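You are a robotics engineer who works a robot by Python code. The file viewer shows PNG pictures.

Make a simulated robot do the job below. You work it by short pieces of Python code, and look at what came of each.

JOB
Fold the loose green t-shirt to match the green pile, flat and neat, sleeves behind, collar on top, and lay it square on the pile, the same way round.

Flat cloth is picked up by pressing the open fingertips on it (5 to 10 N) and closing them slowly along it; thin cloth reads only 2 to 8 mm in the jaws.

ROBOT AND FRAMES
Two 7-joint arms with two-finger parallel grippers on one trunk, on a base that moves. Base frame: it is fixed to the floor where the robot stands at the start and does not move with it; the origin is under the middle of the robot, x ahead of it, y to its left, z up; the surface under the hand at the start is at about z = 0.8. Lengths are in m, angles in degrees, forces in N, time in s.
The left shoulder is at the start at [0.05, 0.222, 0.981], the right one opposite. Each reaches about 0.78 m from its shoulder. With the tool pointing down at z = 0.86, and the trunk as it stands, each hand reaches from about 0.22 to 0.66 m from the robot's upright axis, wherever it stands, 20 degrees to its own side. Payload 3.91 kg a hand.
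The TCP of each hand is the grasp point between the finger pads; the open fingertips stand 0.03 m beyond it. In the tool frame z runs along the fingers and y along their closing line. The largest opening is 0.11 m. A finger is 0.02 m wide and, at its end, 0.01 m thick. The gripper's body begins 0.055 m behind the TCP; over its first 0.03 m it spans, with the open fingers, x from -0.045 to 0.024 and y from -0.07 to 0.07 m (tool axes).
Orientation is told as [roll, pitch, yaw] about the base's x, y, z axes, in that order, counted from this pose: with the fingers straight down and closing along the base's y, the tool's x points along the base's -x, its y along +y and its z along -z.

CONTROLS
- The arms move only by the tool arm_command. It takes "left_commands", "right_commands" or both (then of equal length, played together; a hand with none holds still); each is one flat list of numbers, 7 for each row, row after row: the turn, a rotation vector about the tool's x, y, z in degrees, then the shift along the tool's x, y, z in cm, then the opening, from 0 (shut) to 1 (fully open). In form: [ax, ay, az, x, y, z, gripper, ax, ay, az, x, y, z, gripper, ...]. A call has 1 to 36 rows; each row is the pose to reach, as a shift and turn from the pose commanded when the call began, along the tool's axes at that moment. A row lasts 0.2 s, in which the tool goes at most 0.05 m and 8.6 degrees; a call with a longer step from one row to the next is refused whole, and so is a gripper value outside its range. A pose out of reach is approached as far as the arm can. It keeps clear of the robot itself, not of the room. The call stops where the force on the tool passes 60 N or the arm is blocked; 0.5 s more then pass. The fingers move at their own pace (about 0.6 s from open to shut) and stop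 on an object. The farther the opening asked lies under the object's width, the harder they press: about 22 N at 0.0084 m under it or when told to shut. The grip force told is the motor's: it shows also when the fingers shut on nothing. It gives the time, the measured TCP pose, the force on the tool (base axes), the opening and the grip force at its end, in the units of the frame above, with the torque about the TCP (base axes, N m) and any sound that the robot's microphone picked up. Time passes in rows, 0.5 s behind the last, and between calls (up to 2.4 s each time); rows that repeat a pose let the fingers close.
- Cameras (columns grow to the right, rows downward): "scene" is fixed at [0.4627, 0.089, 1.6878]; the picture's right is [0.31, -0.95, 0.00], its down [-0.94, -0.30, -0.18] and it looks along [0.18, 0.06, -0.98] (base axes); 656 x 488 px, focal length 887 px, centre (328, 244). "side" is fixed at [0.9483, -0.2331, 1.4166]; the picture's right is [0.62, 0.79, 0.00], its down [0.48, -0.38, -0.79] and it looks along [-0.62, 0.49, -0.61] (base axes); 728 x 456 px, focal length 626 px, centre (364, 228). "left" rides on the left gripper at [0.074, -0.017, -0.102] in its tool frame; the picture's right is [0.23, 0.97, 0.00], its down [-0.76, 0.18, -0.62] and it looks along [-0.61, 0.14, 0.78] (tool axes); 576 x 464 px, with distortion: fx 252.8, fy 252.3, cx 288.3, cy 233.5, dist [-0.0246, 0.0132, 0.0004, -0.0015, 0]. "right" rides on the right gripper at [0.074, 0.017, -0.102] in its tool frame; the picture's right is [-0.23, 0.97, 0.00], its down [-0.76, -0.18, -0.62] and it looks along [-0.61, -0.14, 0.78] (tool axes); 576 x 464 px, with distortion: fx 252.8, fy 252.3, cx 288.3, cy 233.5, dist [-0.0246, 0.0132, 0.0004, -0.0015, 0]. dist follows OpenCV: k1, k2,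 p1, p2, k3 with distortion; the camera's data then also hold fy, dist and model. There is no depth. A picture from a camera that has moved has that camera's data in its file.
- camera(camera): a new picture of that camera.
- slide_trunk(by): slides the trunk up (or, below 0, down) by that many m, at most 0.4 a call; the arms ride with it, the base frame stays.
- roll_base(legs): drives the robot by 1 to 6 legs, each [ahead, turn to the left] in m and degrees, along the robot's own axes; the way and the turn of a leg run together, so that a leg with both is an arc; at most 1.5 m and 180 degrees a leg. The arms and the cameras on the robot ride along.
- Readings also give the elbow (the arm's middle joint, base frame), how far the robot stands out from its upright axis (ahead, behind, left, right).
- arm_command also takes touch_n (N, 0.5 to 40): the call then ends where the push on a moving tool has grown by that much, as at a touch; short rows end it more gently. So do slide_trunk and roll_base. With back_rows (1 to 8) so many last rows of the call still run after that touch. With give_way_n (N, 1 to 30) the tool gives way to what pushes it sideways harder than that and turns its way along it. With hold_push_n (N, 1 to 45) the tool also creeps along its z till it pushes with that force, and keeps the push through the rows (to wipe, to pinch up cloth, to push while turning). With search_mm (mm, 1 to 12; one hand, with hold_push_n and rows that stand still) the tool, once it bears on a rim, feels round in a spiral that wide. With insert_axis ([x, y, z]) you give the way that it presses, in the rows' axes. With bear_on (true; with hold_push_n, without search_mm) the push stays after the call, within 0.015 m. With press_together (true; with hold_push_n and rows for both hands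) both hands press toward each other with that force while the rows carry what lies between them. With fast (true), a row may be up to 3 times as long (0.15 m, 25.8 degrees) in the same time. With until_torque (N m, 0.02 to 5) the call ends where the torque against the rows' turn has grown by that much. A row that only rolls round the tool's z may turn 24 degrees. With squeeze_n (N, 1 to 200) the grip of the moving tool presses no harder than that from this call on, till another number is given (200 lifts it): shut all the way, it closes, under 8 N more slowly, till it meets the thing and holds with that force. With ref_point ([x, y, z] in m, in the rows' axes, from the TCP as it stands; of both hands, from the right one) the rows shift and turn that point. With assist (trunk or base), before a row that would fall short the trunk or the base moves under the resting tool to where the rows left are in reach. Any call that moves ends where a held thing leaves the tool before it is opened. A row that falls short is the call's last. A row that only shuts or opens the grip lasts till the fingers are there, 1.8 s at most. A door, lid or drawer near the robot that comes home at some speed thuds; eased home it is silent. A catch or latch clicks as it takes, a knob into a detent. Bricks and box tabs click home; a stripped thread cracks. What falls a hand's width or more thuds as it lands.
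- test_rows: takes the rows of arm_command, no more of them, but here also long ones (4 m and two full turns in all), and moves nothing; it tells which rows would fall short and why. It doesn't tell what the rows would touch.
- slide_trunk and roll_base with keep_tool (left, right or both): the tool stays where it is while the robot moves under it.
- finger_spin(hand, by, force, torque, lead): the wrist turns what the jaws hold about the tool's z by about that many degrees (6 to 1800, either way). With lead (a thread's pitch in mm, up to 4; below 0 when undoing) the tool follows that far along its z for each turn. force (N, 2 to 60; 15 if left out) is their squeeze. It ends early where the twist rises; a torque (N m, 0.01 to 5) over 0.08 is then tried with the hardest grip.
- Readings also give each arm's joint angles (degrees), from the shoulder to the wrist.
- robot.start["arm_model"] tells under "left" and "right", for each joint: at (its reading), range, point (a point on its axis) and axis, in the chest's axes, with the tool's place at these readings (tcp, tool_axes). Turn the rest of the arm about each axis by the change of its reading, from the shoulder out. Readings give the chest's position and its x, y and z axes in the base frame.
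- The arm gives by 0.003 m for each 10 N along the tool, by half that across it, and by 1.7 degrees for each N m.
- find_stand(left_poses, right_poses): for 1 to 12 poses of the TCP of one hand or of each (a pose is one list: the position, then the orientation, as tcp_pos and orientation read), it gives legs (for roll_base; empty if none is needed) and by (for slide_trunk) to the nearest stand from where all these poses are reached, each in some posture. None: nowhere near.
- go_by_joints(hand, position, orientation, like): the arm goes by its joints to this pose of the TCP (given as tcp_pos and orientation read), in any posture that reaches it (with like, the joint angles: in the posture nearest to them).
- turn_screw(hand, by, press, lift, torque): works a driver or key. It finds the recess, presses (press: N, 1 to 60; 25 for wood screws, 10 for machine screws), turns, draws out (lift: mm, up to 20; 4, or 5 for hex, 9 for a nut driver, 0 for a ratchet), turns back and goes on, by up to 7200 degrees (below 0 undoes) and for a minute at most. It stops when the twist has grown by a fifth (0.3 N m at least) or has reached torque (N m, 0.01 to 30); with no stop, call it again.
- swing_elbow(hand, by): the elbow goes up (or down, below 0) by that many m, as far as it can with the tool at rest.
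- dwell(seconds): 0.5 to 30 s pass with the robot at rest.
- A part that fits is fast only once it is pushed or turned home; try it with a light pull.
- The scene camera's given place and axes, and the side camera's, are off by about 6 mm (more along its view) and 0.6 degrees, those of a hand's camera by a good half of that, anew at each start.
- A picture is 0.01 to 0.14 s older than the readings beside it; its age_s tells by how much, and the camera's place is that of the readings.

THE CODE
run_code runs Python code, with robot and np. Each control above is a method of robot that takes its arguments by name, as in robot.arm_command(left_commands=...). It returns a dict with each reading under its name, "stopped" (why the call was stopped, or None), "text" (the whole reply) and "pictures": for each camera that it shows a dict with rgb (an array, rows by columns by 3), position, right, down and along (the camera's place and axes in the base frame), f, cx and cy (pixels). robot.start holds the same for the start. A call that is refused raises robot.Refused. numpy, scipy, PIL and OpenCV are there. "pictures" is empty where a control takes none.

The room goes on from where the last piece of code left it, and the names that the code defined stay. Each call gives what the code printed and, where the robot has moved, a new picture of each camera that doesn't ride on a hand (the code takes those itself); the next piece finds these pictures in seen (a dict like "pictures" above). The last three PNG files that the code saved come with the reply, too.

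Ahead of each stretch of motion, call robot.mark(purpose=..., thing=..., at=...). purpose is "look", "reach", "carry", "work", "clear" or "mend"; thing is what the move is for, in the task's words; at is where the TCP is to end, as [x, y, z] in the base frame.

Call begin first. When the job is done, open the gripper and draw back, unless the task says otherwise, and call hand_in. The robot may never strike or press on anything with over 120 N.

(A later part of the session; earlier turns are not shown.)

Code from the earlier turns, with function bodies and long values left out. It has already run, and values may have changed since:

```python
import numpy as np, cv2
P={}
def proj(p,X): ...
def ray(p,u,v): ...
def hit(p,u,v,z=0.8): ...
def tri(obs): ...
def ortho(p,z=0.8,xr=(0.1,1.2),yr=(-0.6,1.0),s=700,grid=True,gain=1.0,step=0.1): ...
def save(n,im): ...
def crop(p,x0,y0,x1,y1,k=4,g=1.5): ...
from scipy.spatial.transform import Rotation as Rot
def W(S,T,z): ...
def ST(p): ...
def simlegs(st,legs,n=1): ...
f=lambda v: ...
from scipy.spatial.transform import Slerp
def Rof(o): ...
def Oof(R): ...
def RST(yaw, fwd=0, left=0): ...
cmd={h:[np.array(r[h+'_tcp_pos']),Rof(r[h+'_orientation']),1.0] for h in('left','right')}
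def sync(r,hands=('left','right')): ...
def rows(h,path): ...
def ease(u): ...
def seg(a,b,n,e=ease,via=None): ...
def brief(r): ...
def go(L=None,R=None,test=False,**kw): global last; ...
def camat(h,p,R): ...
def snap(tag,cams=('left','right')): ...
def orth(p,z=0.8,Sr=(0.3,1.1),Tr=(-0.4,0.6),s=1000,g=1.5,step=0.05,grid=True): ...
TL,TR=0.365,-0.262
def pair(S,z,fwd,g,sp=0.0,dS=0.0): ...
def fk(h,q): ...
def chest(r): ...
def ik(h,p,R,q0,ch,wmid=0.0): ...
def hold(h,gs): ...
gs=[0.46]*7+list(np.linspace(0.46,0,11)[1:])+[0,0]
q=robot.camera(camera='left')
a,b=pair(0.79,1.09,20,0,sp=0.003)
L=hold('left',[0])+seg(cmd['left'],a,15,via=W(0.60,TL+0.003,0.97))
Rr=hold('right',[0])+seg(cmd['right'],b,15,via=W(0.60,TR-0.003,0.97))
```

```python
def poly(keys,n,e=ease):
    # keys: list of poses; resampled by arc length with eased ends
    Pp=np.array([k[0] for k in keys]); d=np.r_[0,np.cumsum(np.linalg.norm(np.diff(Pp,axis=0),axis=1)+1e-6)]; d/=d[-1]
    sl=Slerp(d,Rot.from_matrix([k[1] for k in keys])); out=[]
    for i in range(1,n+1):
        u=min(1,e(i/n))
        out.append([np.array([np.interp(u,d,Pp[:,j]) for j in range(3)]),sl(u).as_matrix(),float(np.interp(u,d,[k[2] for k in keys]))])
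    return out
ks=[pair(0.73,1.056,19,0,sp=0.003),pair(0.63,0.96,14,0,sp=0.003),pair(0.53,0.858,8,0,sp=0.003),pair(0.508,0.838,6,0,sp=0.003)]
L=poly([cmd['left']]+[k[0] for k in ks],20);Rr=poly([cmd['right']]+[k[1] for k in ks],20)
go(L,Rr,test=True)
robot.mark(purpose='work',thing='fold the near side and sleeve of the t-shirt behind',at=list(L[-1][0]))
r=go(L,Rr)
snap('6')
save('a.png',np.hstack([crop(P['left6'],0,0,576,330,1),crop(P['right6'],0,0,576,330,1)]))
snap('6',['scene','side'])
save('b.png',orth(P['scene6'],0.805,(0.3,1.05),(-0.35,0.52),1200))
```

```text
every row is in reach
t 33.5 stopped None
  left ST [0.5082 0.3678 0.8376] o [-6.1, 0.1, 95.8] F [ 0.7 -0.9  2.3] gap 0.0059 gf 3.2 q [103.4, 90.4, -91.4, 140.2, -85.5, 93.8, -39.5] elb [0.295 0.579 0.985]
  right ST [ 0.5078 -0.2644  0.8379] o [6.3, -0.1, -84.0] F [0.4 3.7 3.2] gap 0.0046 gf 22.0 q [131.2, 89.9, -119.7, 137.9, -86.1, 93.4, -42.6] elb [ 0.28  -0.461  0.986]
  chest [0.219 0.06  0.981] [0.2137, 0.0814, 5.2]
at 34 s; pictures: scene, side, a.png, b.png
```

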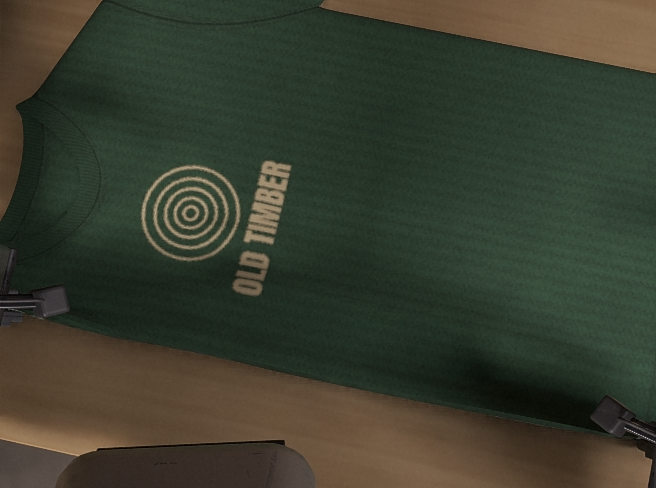

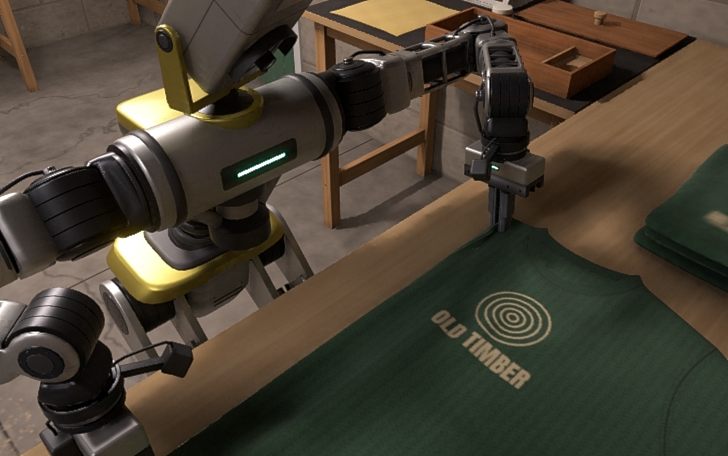

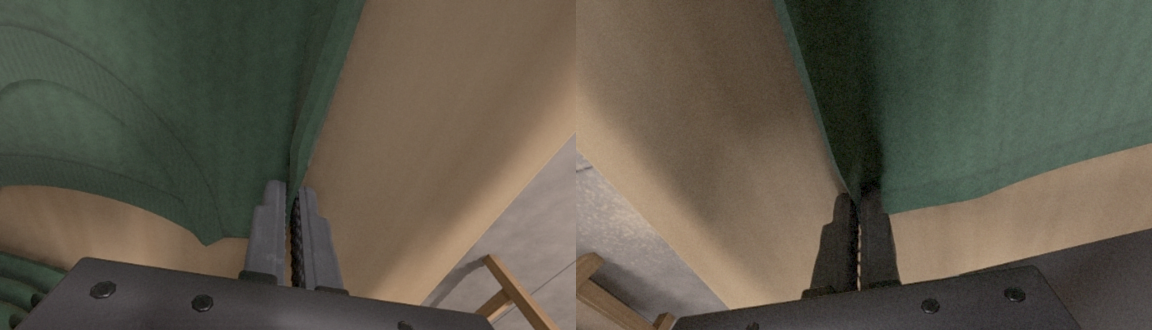

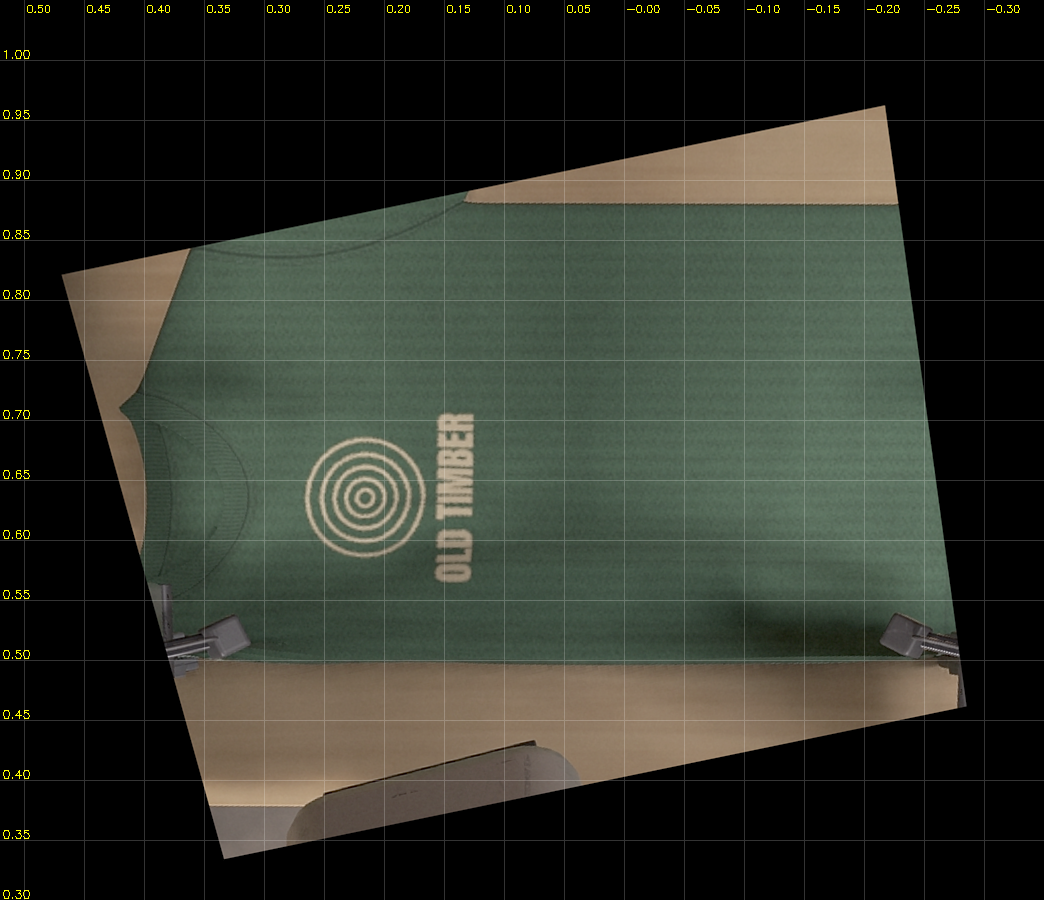

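```python
ks=[pair(0.506,0.838,5,0.12,sp=0.002),pair(0.503,0.839,3,0.25,sp=0.001),pair(0.502,0.845,1,0.34),pair(0.503,0.862,0,0.40),pair(0.515,0.882,0,0.46)]
L=[k[0] for k in ks];Rr=[k[1] for k in ks]
go(L,Rr,test=True)
robot.mark(purpose='clear',thing='near fold of the t-shirt',at=list(L[-1][0]))
r=go(L,Rr)
a,b=pair(0.776,0.846,0,0.46)
L=seg(cmd['left'],a,10,via=W(0.70,TL,0.93));Rr=seg(cmd['right'],b,10,via=W(0.70,TR,0.93))
go(L,Rr,test=True)
robot.mark(purpose='reach',thing='far fold line of the t-shirt, shoulder and hem',at=list(W(0.776,TL,0.83)))
r=go(L,Rr)
snap('7',['scene','side','left','right'])
save('a.png',np.hstack([crop(P['left7'],0,0,576,330,1),crop(P['right7'],0,0,576,330,1)]))
save('b.png',orth(P['scene7'],0.805,(0.3,1.05),(-0.35,0.52),1200))
```

```text
every row is in reach
t 35.1 stopped None
  left ST [0.5155 0.3649 0.8821] o [0.1, 0.2, 95.8] F [ 0.4 -1.1  0.7] gap 0.0508 gf 0.2 q [106.9, 83.2, -86.1, 132.3, -74.1, 103.7, -38.3] elb [0.329 0.573 0.998]
  right ST [ 0.5149 -0.2614  0.8814] o [-0.2, 0.1, -84.0] F [-1.2  0.7 -0.1] gap 0.0508 gf 0.0 q [133.0, 81.9, -114.7, 129.9, -73.8, 100.1, -42.5] elb [ 0.31  -0.456  1.016]
  chest [0.218 0.06  0.981] [0.2137, 0.0814, 5.2]
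every row is in reach
t 37.5 stopped None
  left ST [0.7761 0.3644 0.8454] o [0.1, 0.0, 95.7] F [-0.1  1.   1.8] gap 0.0508 gf 0.1 q [99.2, 42.3, -95.4, 65.5, -84.1, 93.7, -66.5] elb [0.506 0.463 1.015]
  right ST [ 0.7757 -0.2618  0.8447] o [-0.2, 0.2, -84.0] F [-1.8  1.3  0. ] gap 0.0508 gf 0.0 q [109.9, 37.5, -117.8, 61.4, -68.6, 84.6, -71.6] elb [ 0.498 -0.335  1.055]
  chest [0.218 0.06  0.98 ] [0.2137, 0.0814, 5.2]
at 37 s; pictures: scene, side, a.png, b.png
```

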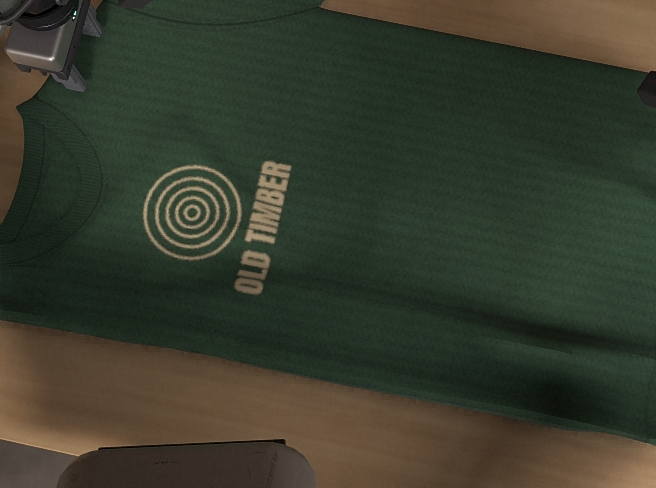

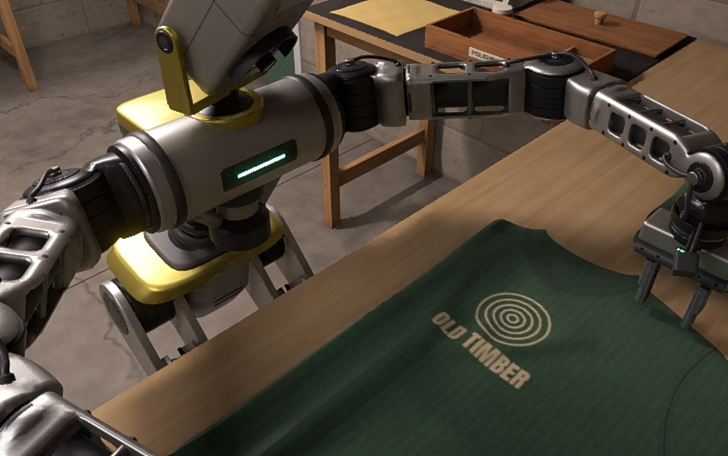

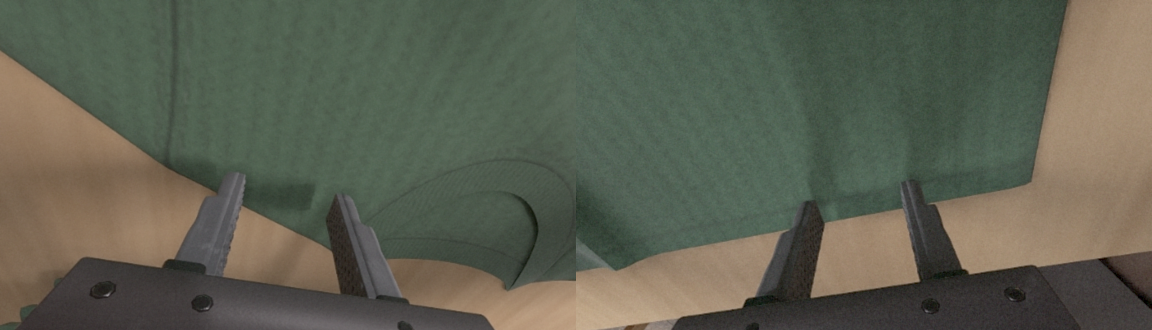

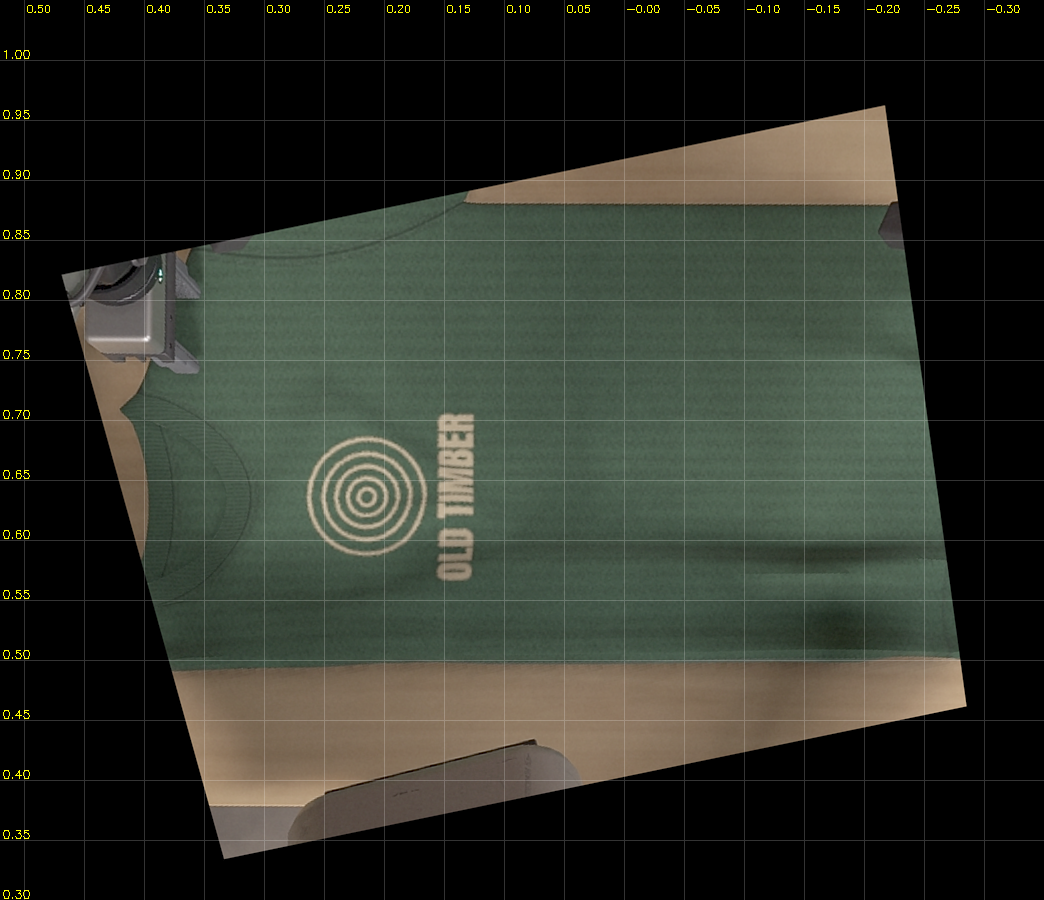

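```python
save('a.png',crop(P['side7'],150,200,600,456,2.5,2.0))
save('b.png',crop(P['right7'],0,130,200,330,5,2.0))
save('c.png',crop(P['scene7'],200,230,656,460,2.5,2.0))
```

```text
at 37 s; pictures: a.png, b.png, c.png
```

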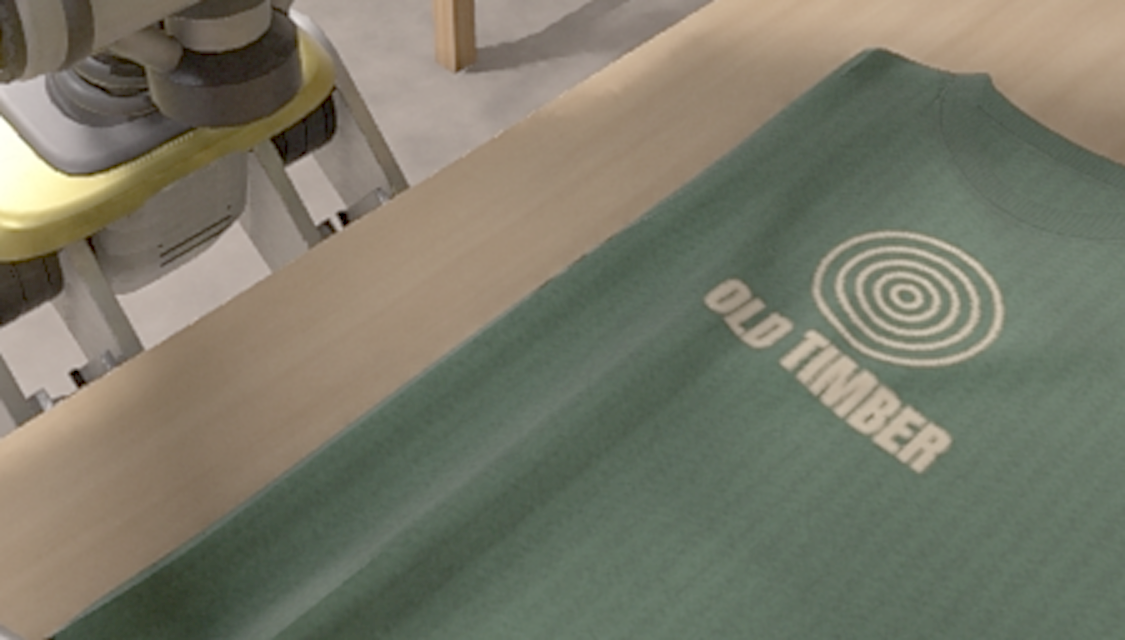

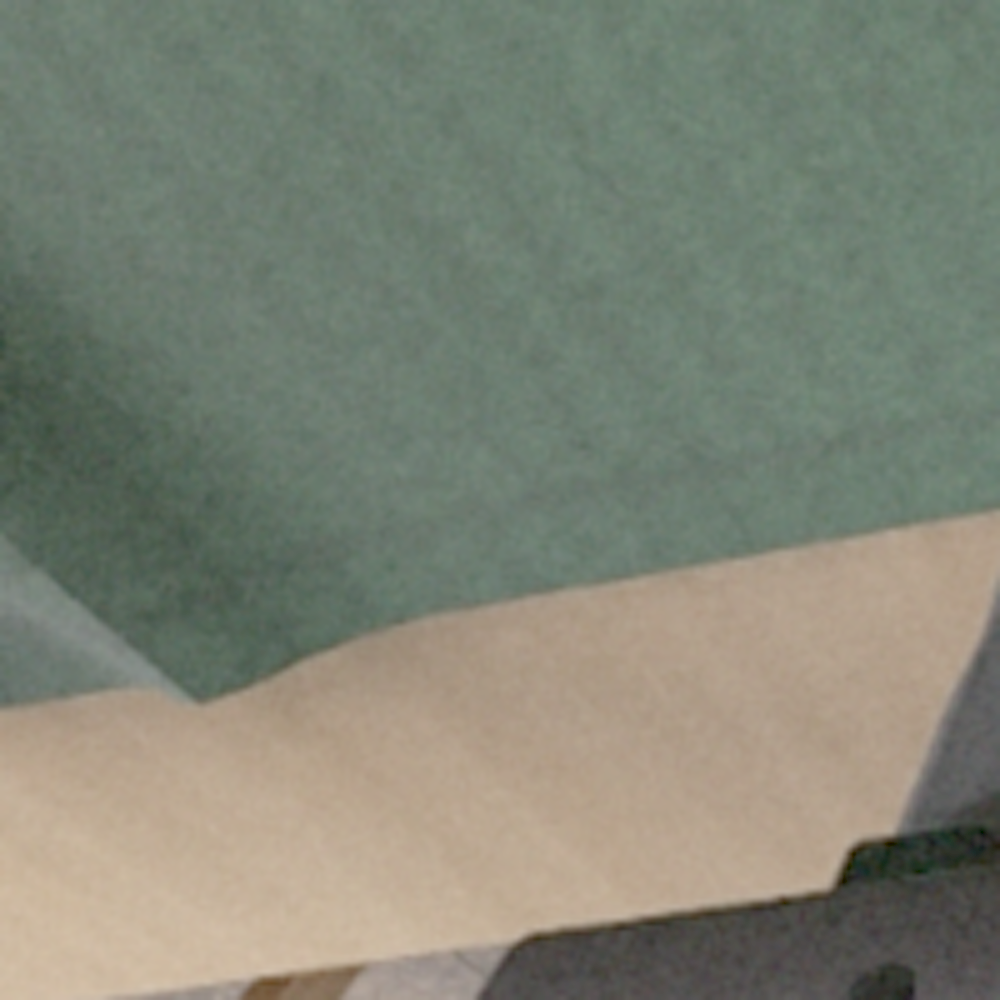

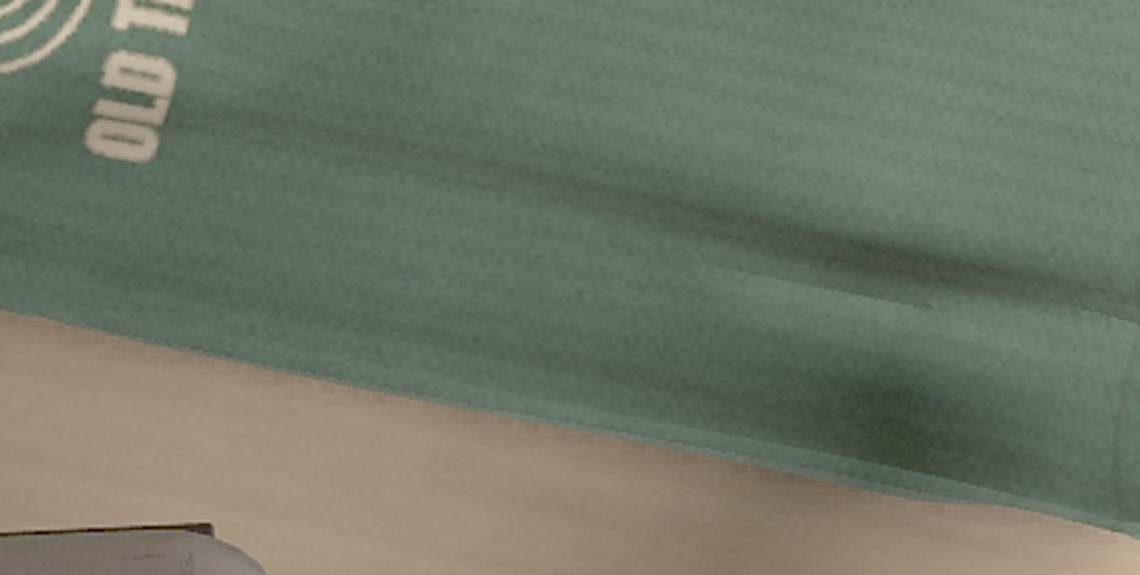

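```python
a,b=pair(0.776,0.836,0,0.46)
gs=[0.46]*3+list(np.linspace(0.46,0.13,8)[1:])+[0,0,0]
L=[[a[0],a[1],g] for g in gs];Rr=[[b[0],b[1],g] for g in gs]
r=go(L,Rr,hold_push_n=7)
snap('8')
save('a.png',np.vstack([crop(P['left8'],0,60,576,330,2),crop(P['right8'],0,60,576,330,2)]))
```

```text
t 45.6 stopped None
  left ST [0.7758 0.3638 0.8319] o [-0.1, -0.1, 95.8] F [-0.2  0.3  6.7] gap 0.0059 gf 2.7 q [97.8, 42.6, -95.6, 66.1, -84.7, 92.0, -66.1] elb [0.506 0.464 1.009]
  right ST [ 0.7752 -0.2615  0.8326] o [0.2, 0.2, -83.8] F [-1.4  1.5  7.6] gap 0.0059 gf 4.3 q [108.5, 38.0, -117.6, 62.3, -69.5, 83.0, -71.3] elb [ 0.498 -0.337  1.049]
  chest [0.218 0.06  0.98 ] [0.2137, 0.0814, 5.2]
at 46 s; pictures: scene, side, a.png
```

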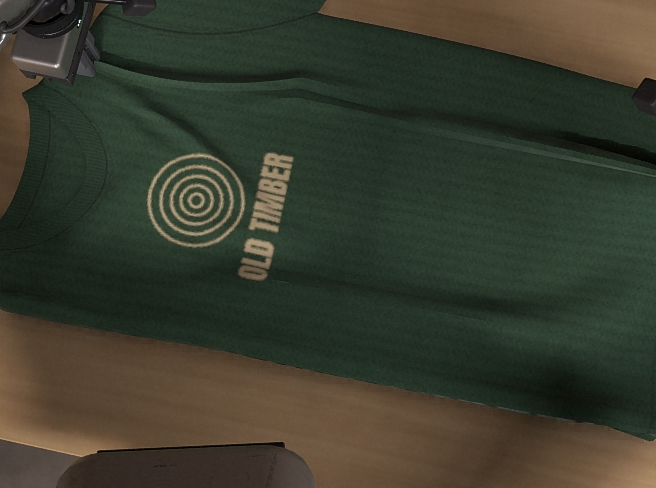

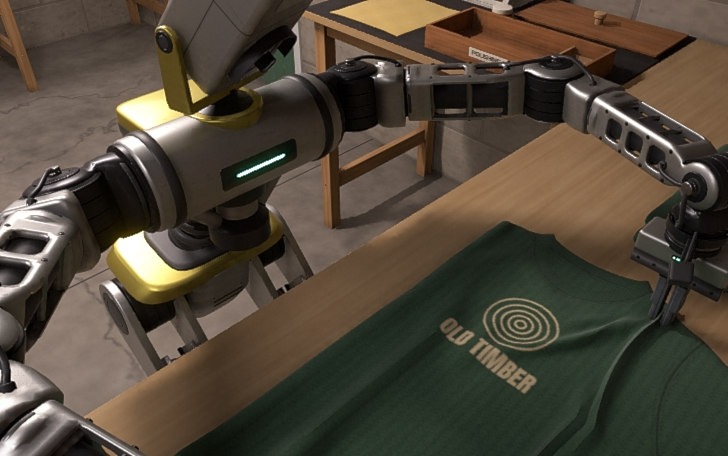

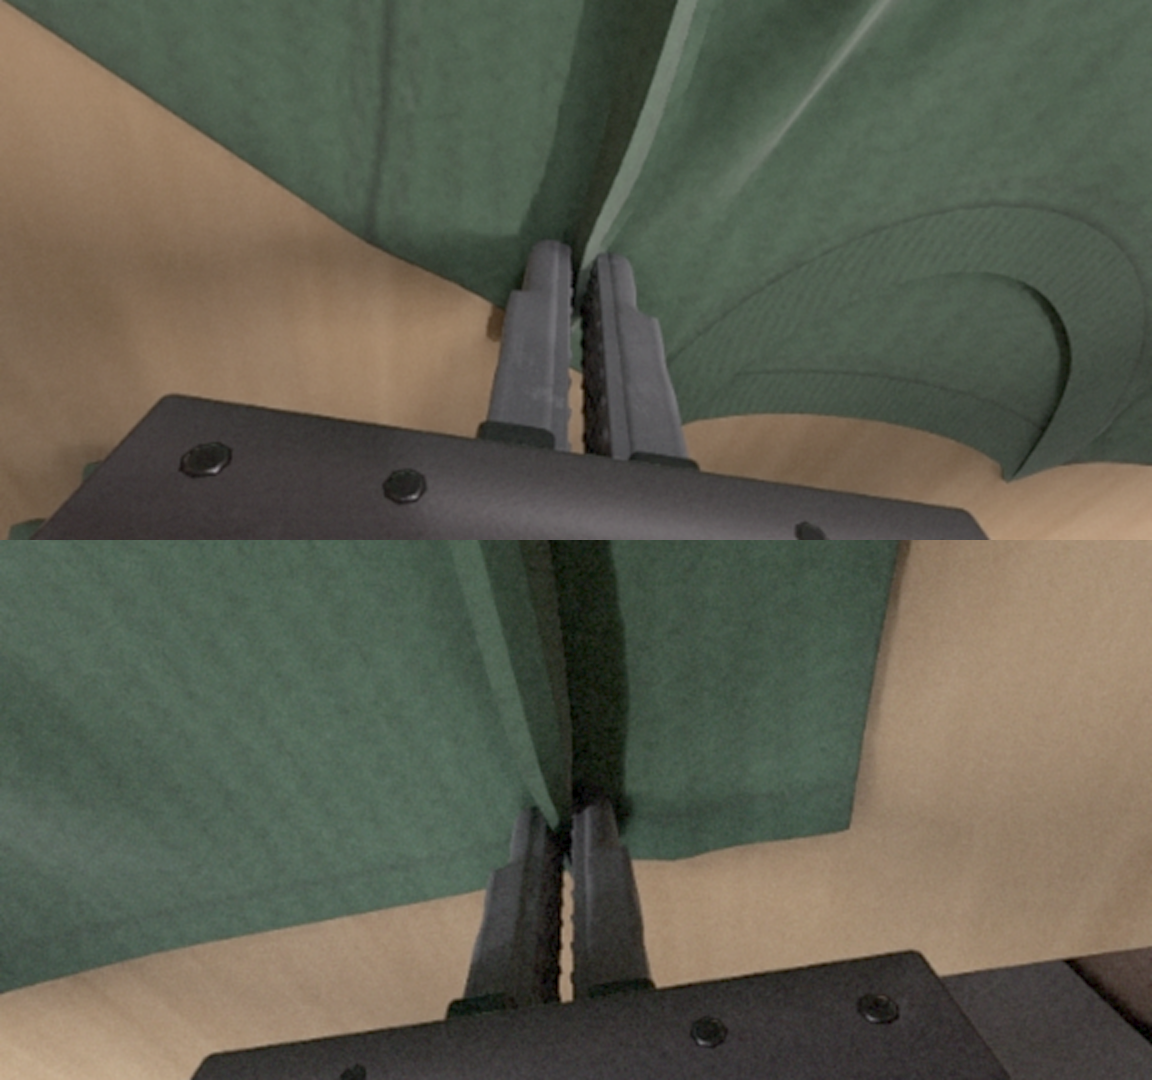

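```python
for h in('left','right'): cmd[h][0][2]=0.830
ks=[]
for ang in np.linspace(6,88,12):
    rad=0.264-0.008*min(1,ang/30)
    ks.append(pair(0.511+rad*np.cos(np.radians(ang)),0.803+0.03+rad*np.sin(np.radians(ang)),0,0,sp=0.003))
L=poly([cmd['left']]+[k[0] for k in ks],18);Rr=poly([cmd['right']]+[k[1] for k in ks],18)
go(L,Rr,test=True)
robot.mark(purpose='work',thing='fold the far side and sleeve of the t-shirt behind',at=list(L[-1][0]))
r=go(L,Rr)
snap('9',['scene','side','left','right'])
save('a.png',np.hstack([crop(P['left9'],0,0,576,330,1),crop(P['right9'],0,0,576,330,1)]))
save('b.png',crop(P['side9'],100,50,728,456,2,2.0))
save('c.png',orth(P['scene9'],0.805,(0.3,1.05),(-0.35,0.52),1200))
```

```text
every row is in reach
t 49.7 stopped None
  left ST [0.5203 0.3678 1.0875] o [-0.1, 0.1, 95.9] F [0.3 1.  0.7] gap 0.0056 gf 3.0 q [168.9, 59.0, -127.2, 102.9, -47.0, 115.1, -48.5] elb [0.32  0.527 1.142]
  right ST [ 0.5194 -0.2645  1.0877] o [0.0, 0.2, -83.9] F [-1.2  1.7 -0.8] gap 0.0056 gf 3.3 q [167.7, 58.5, -127.5, 100.9, -48.3, 115.1, -52.0] elb [ 0.309 -0.41   1.143]
  chest [0.219 0.06  0.981] [0.2137, 0.0814, 5.2]
at 50 s; pictures: scene, side, a.png, b.png, c.png
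```

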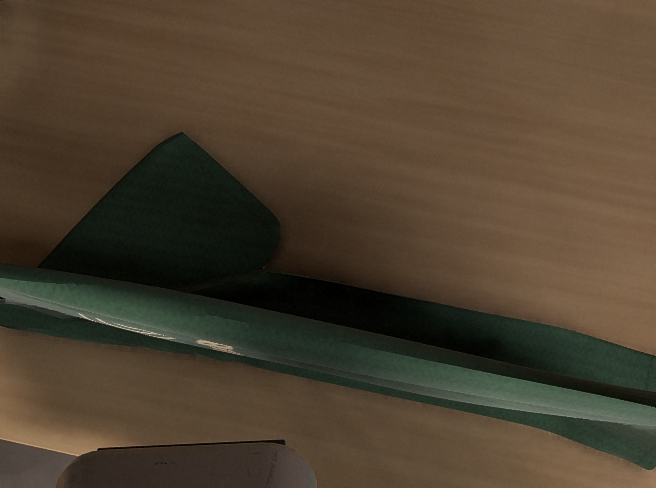

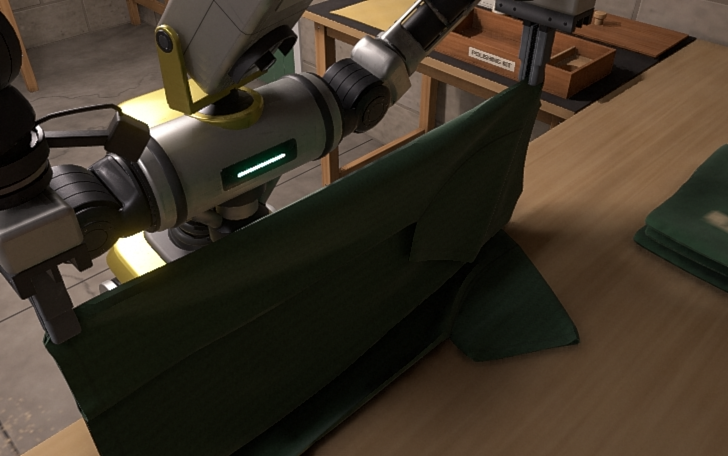

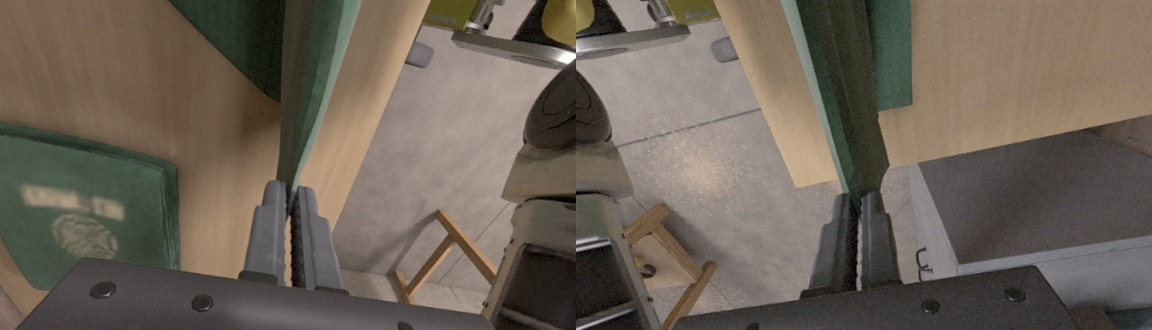

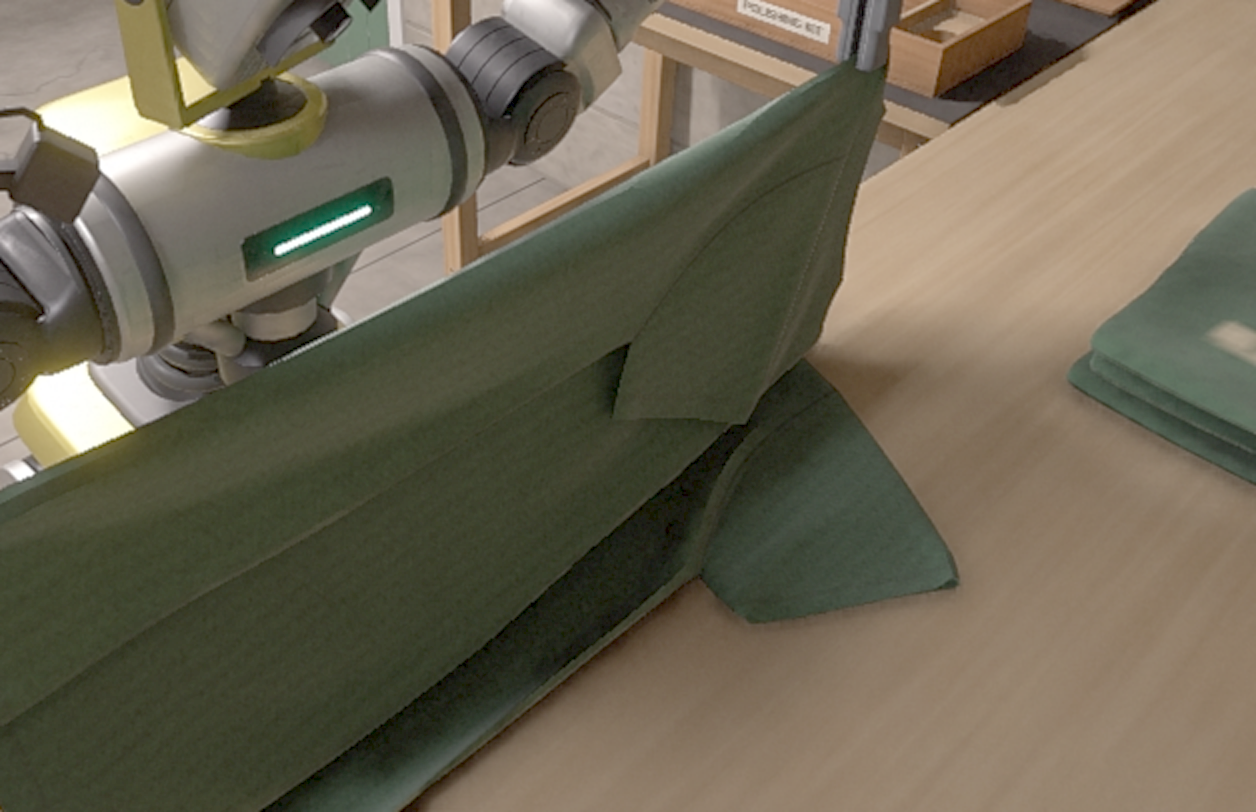

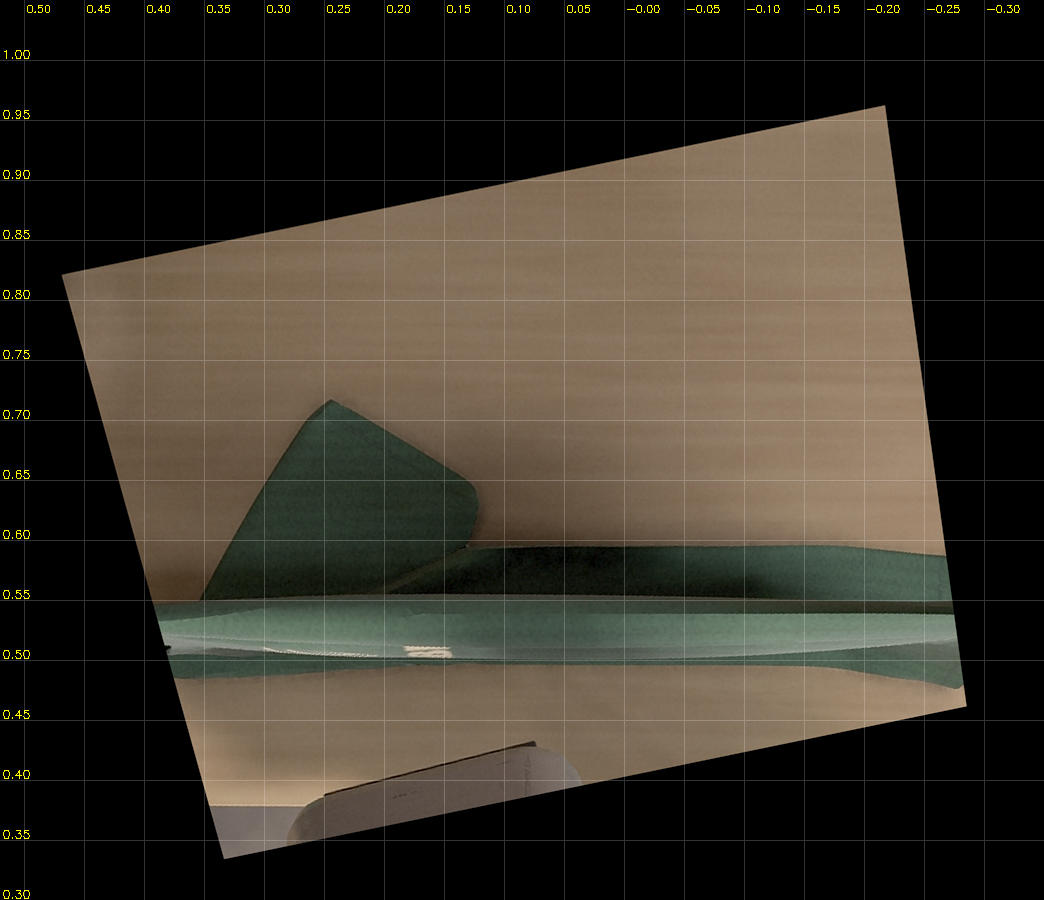

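```python
def hitT(p,u,v,T):
    d=ST(ray(p,u,v)); o=ST(p['position']); return o+d*(T-o[1])/d[1]
def hitS(p,u,v,S):
    d=ST(ray(p,u,v)); o=ST(p['position']); return o+d*(S-o[0])/d[0]
for u,v in [(0,272),(30,267),(40,270.5),(60,262),(85,253.5),(120,247),(199,232)]: print(np.round(hitT(P['right7'],u,v,-0.2845),3))
print('sleeve tip',hitS(P['side9'],473,261,0.53),hitT(P['side9'],473,261,0.256),'cuff low',hitT(P['side9'],408,258,0.117))
print('panel edge',[np.round(hitS(P['side9'],u,v,0.525),3) for u,v in[(100,412),(260,318),(414,222)]])
print(ST(hit(P['right9'],336,105,0.805)))
save('a.png',crop(P['side9'],220,280,520,456,4,2.5))
save('b.png',crop(P['right9'],200,0,380,220,4,2.0))
save('c.png',crop(P['scene9'],200,200,656,480,2.5,2.5))
```

```text
[ 0.523 -0.284  0.805]
[ 0.553 -0.284  0.806]
[ 0.57  -0.284  0.813]
[ 0.583 -0.284  0.807]
[ 0.602 -0.284  0.802]
[ 0.635 -0.284  0.802]
[ 0.702 -0.284  0.802]
sleeve tip [0.53       0.26975376 0.80999042] [0.53882698 0.256      0.82380575] cuff low [0.53413015 0.117      0.91009893]
panel edge [array([ 0.525, -0.268,  0.961]), array([ 0.525, -0.098,  0.953]), array([0.525, 0.135, 0.952])]
[ 0.58293032 -0.28056439  0.805     ]
at 50 s; pictures: a.png, b.png, c.png
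```

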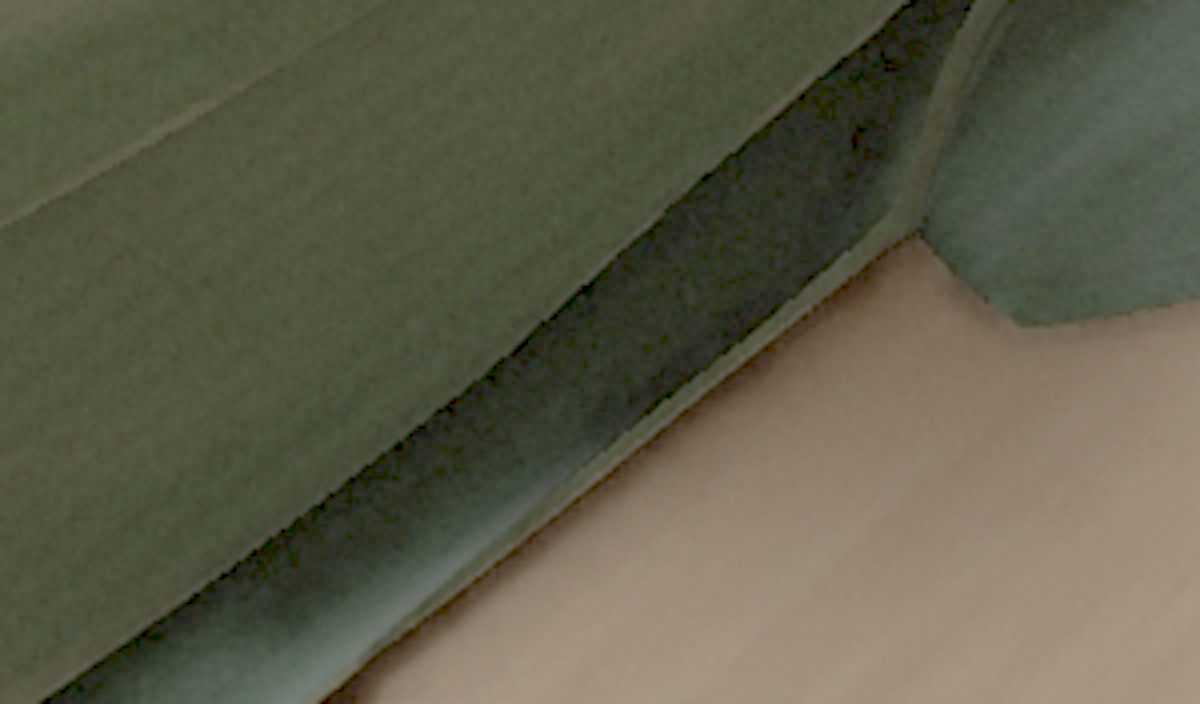

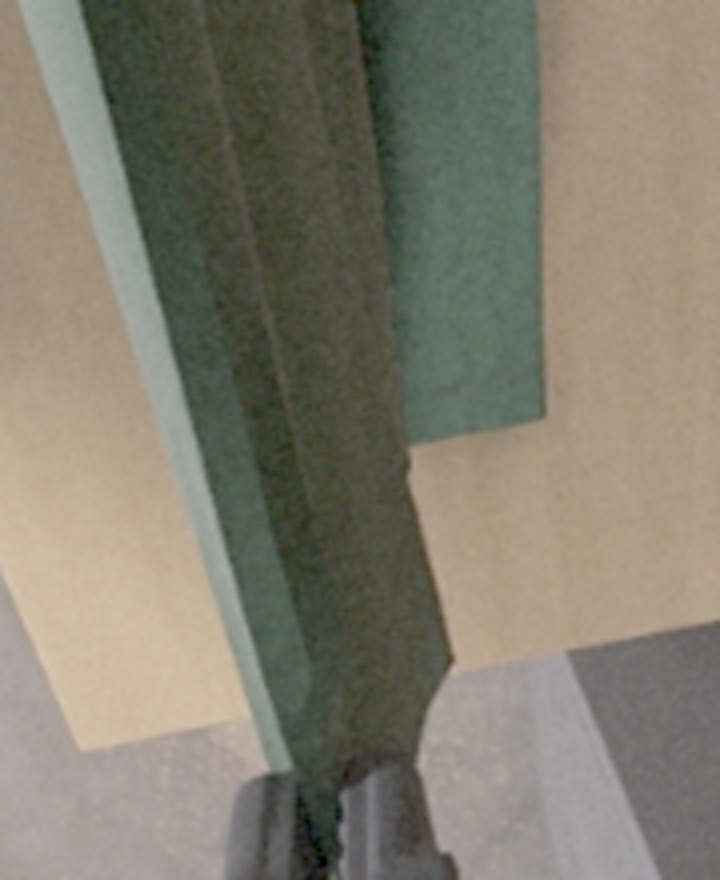

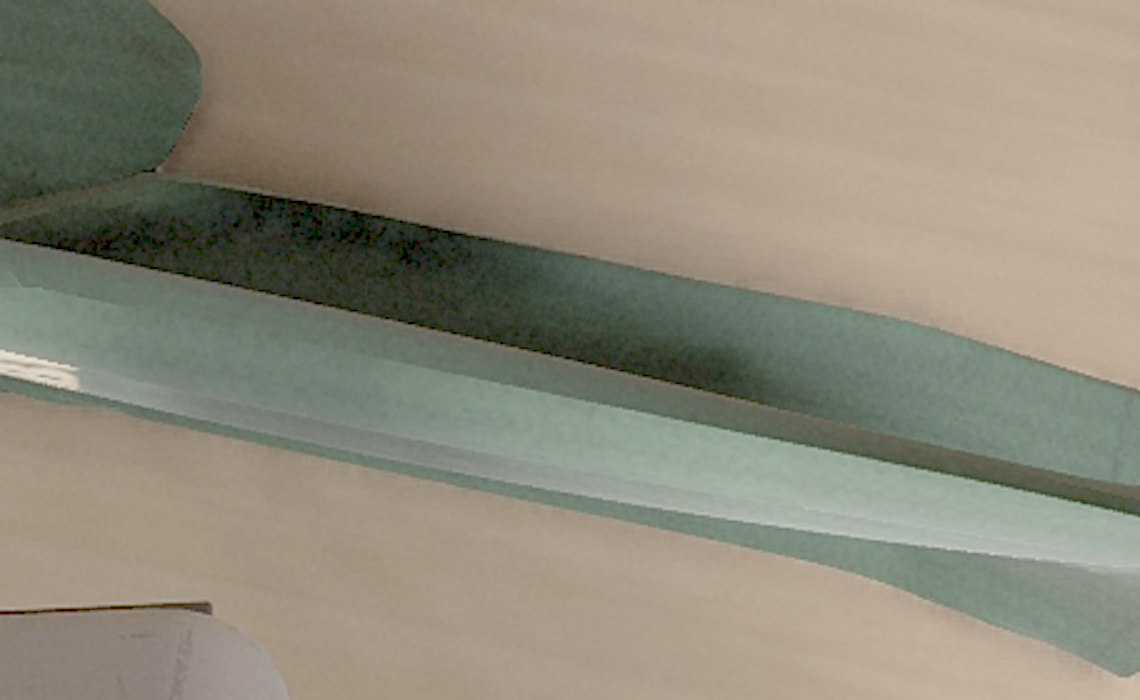

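```python
def tp(x,h,fwd,g=0,sp=0.003):
    f=np.radians(fwd)
    return pair(0.508+x-0.03*np.sin(f),0.805+h+0.03*np.cos(f),fwd,g,sp=sp)
ks=[tp(0.018,0.234,3),tp(0.046,0.221,6),tp(0.085,0.175,10),tp(0.11,0.14,12),tp(0.133,0.099,12),tp(0.15,0.090,11),tp(0.185,0.082,8),tp(0.225,0.044,1),tp(0.254,0.014,-5),tp(0.265,0.006,-7)]
L=poly([cmd['left']]+[k[0] for k in ks],24);Rr=poly([cmd['right']]+[k[1] for k in ks],24)
go(L,Rr,test=True)
robot.mark(purpose='work',thing='fold the far side and sleeve of the t-shirt behind',at=list(L[-1][0]))
r=go(L,Rr)
snap('10',['scene','side','left','right'])
save('a.png',np.hstack([crop(P['left10'],0,0,576,330,1),crop(P['right10'],0,0,576,330,1)]))
save('c.png',orth(P['scene10'],0.807,(0.3,1.05),(-0.35,0.52),1200))
```

```text
every row is in reach
t 56.6 stopped None
  left ST [0.7763 0.3669 0.84  ] o [6.9, 0.0, 96.0] F [-1.1  0.3  2. ] gap 0.0059 gf 2.6 q [110.2, 33.9, -123.5, 55.9, -61.9, 88.9, -74.2] elb [0.519 0.429 1.059]
  right ST [ 0.776  -0.2645  0.8404] o [-7.0, -0.2, -83.8] F [-0.8  0.3  0. ] gap 0.0053 gf 3.2 q [108.7, 31.4, -122.9, 51.0, -61.8, 90.0, -77.6] elb [ 0.515 -0.308  1.054]
  chest [0.218 0.06  0.98 ] [0.2137, 0.0814, 5.2]
at 57 s; pictures: scene, side, a.png, c.png
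```

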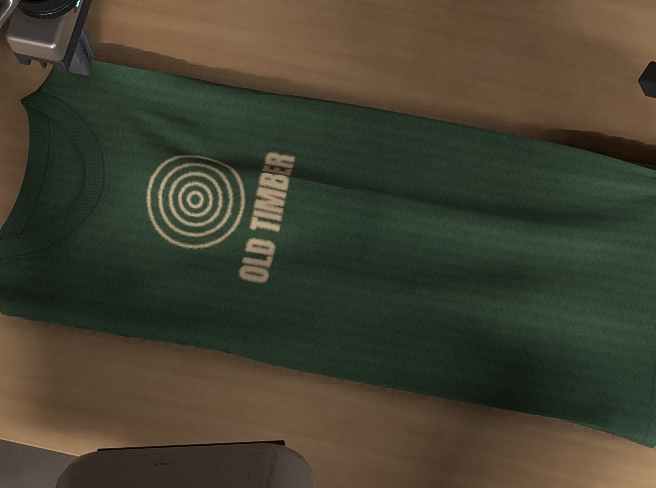

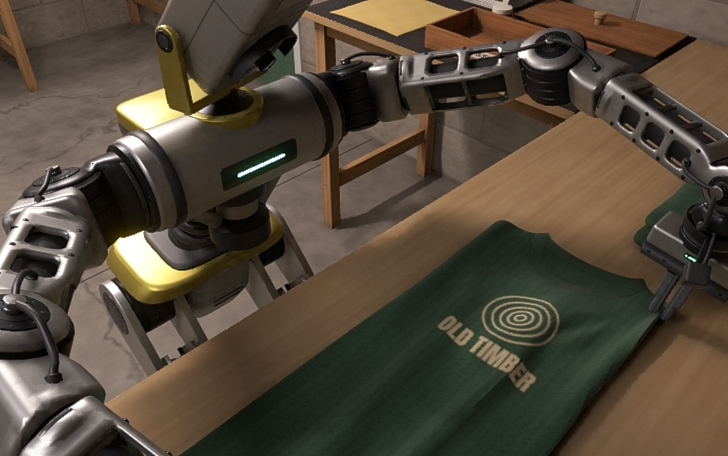

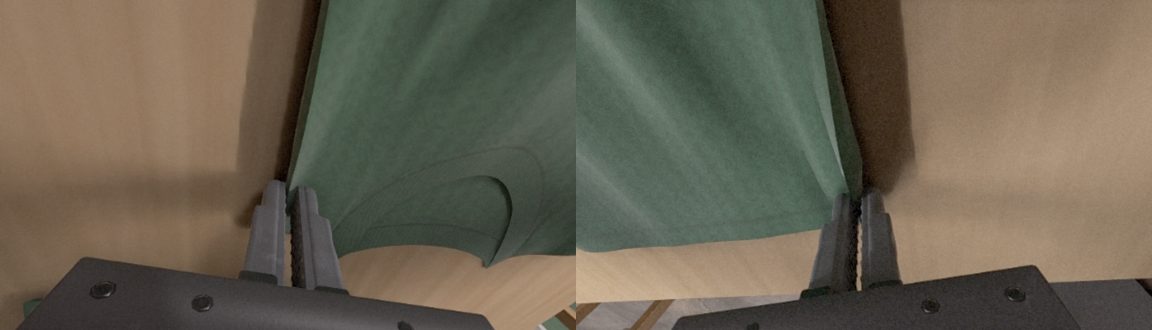

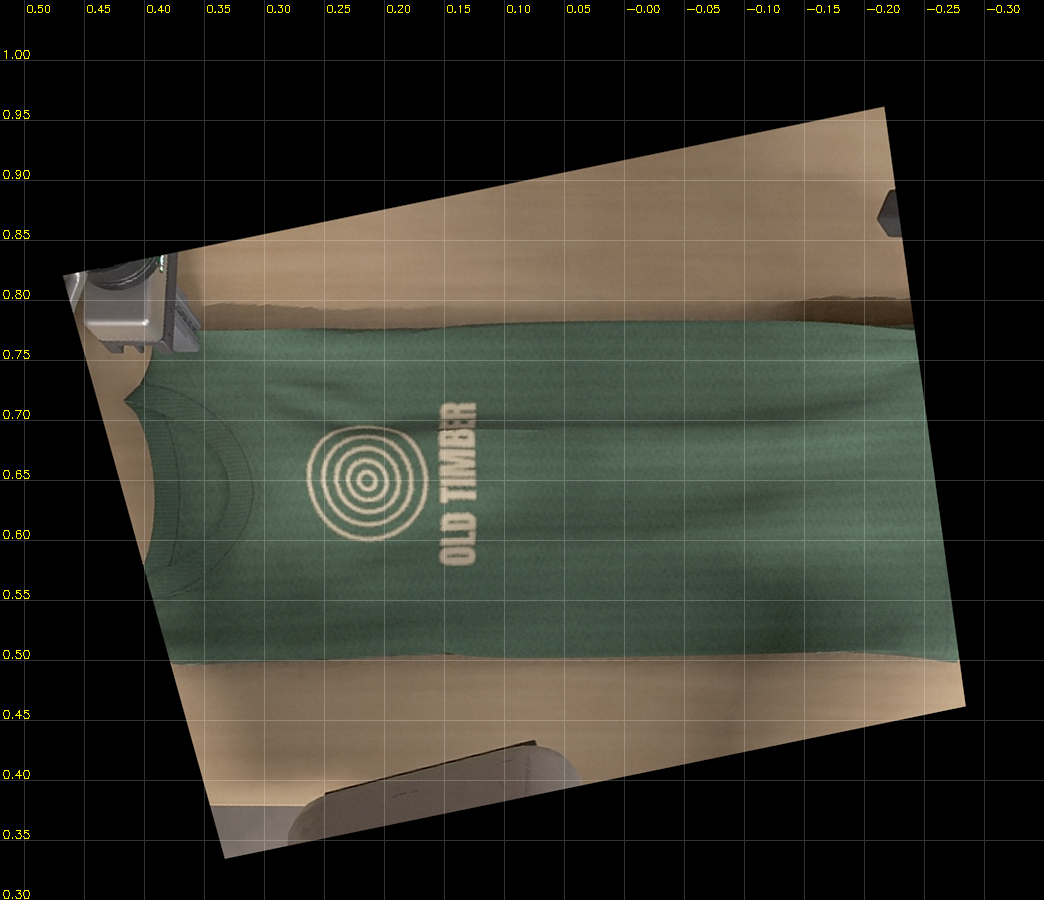

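```python
save('a.png',crop(P['side10'],330,200,680,456,3.3,2.0))
save('b.png',crop(P['scene10'],100,80,420,330,3.5,2.0))
```

```text
at 57 s; pictures: a.png, b.png
```

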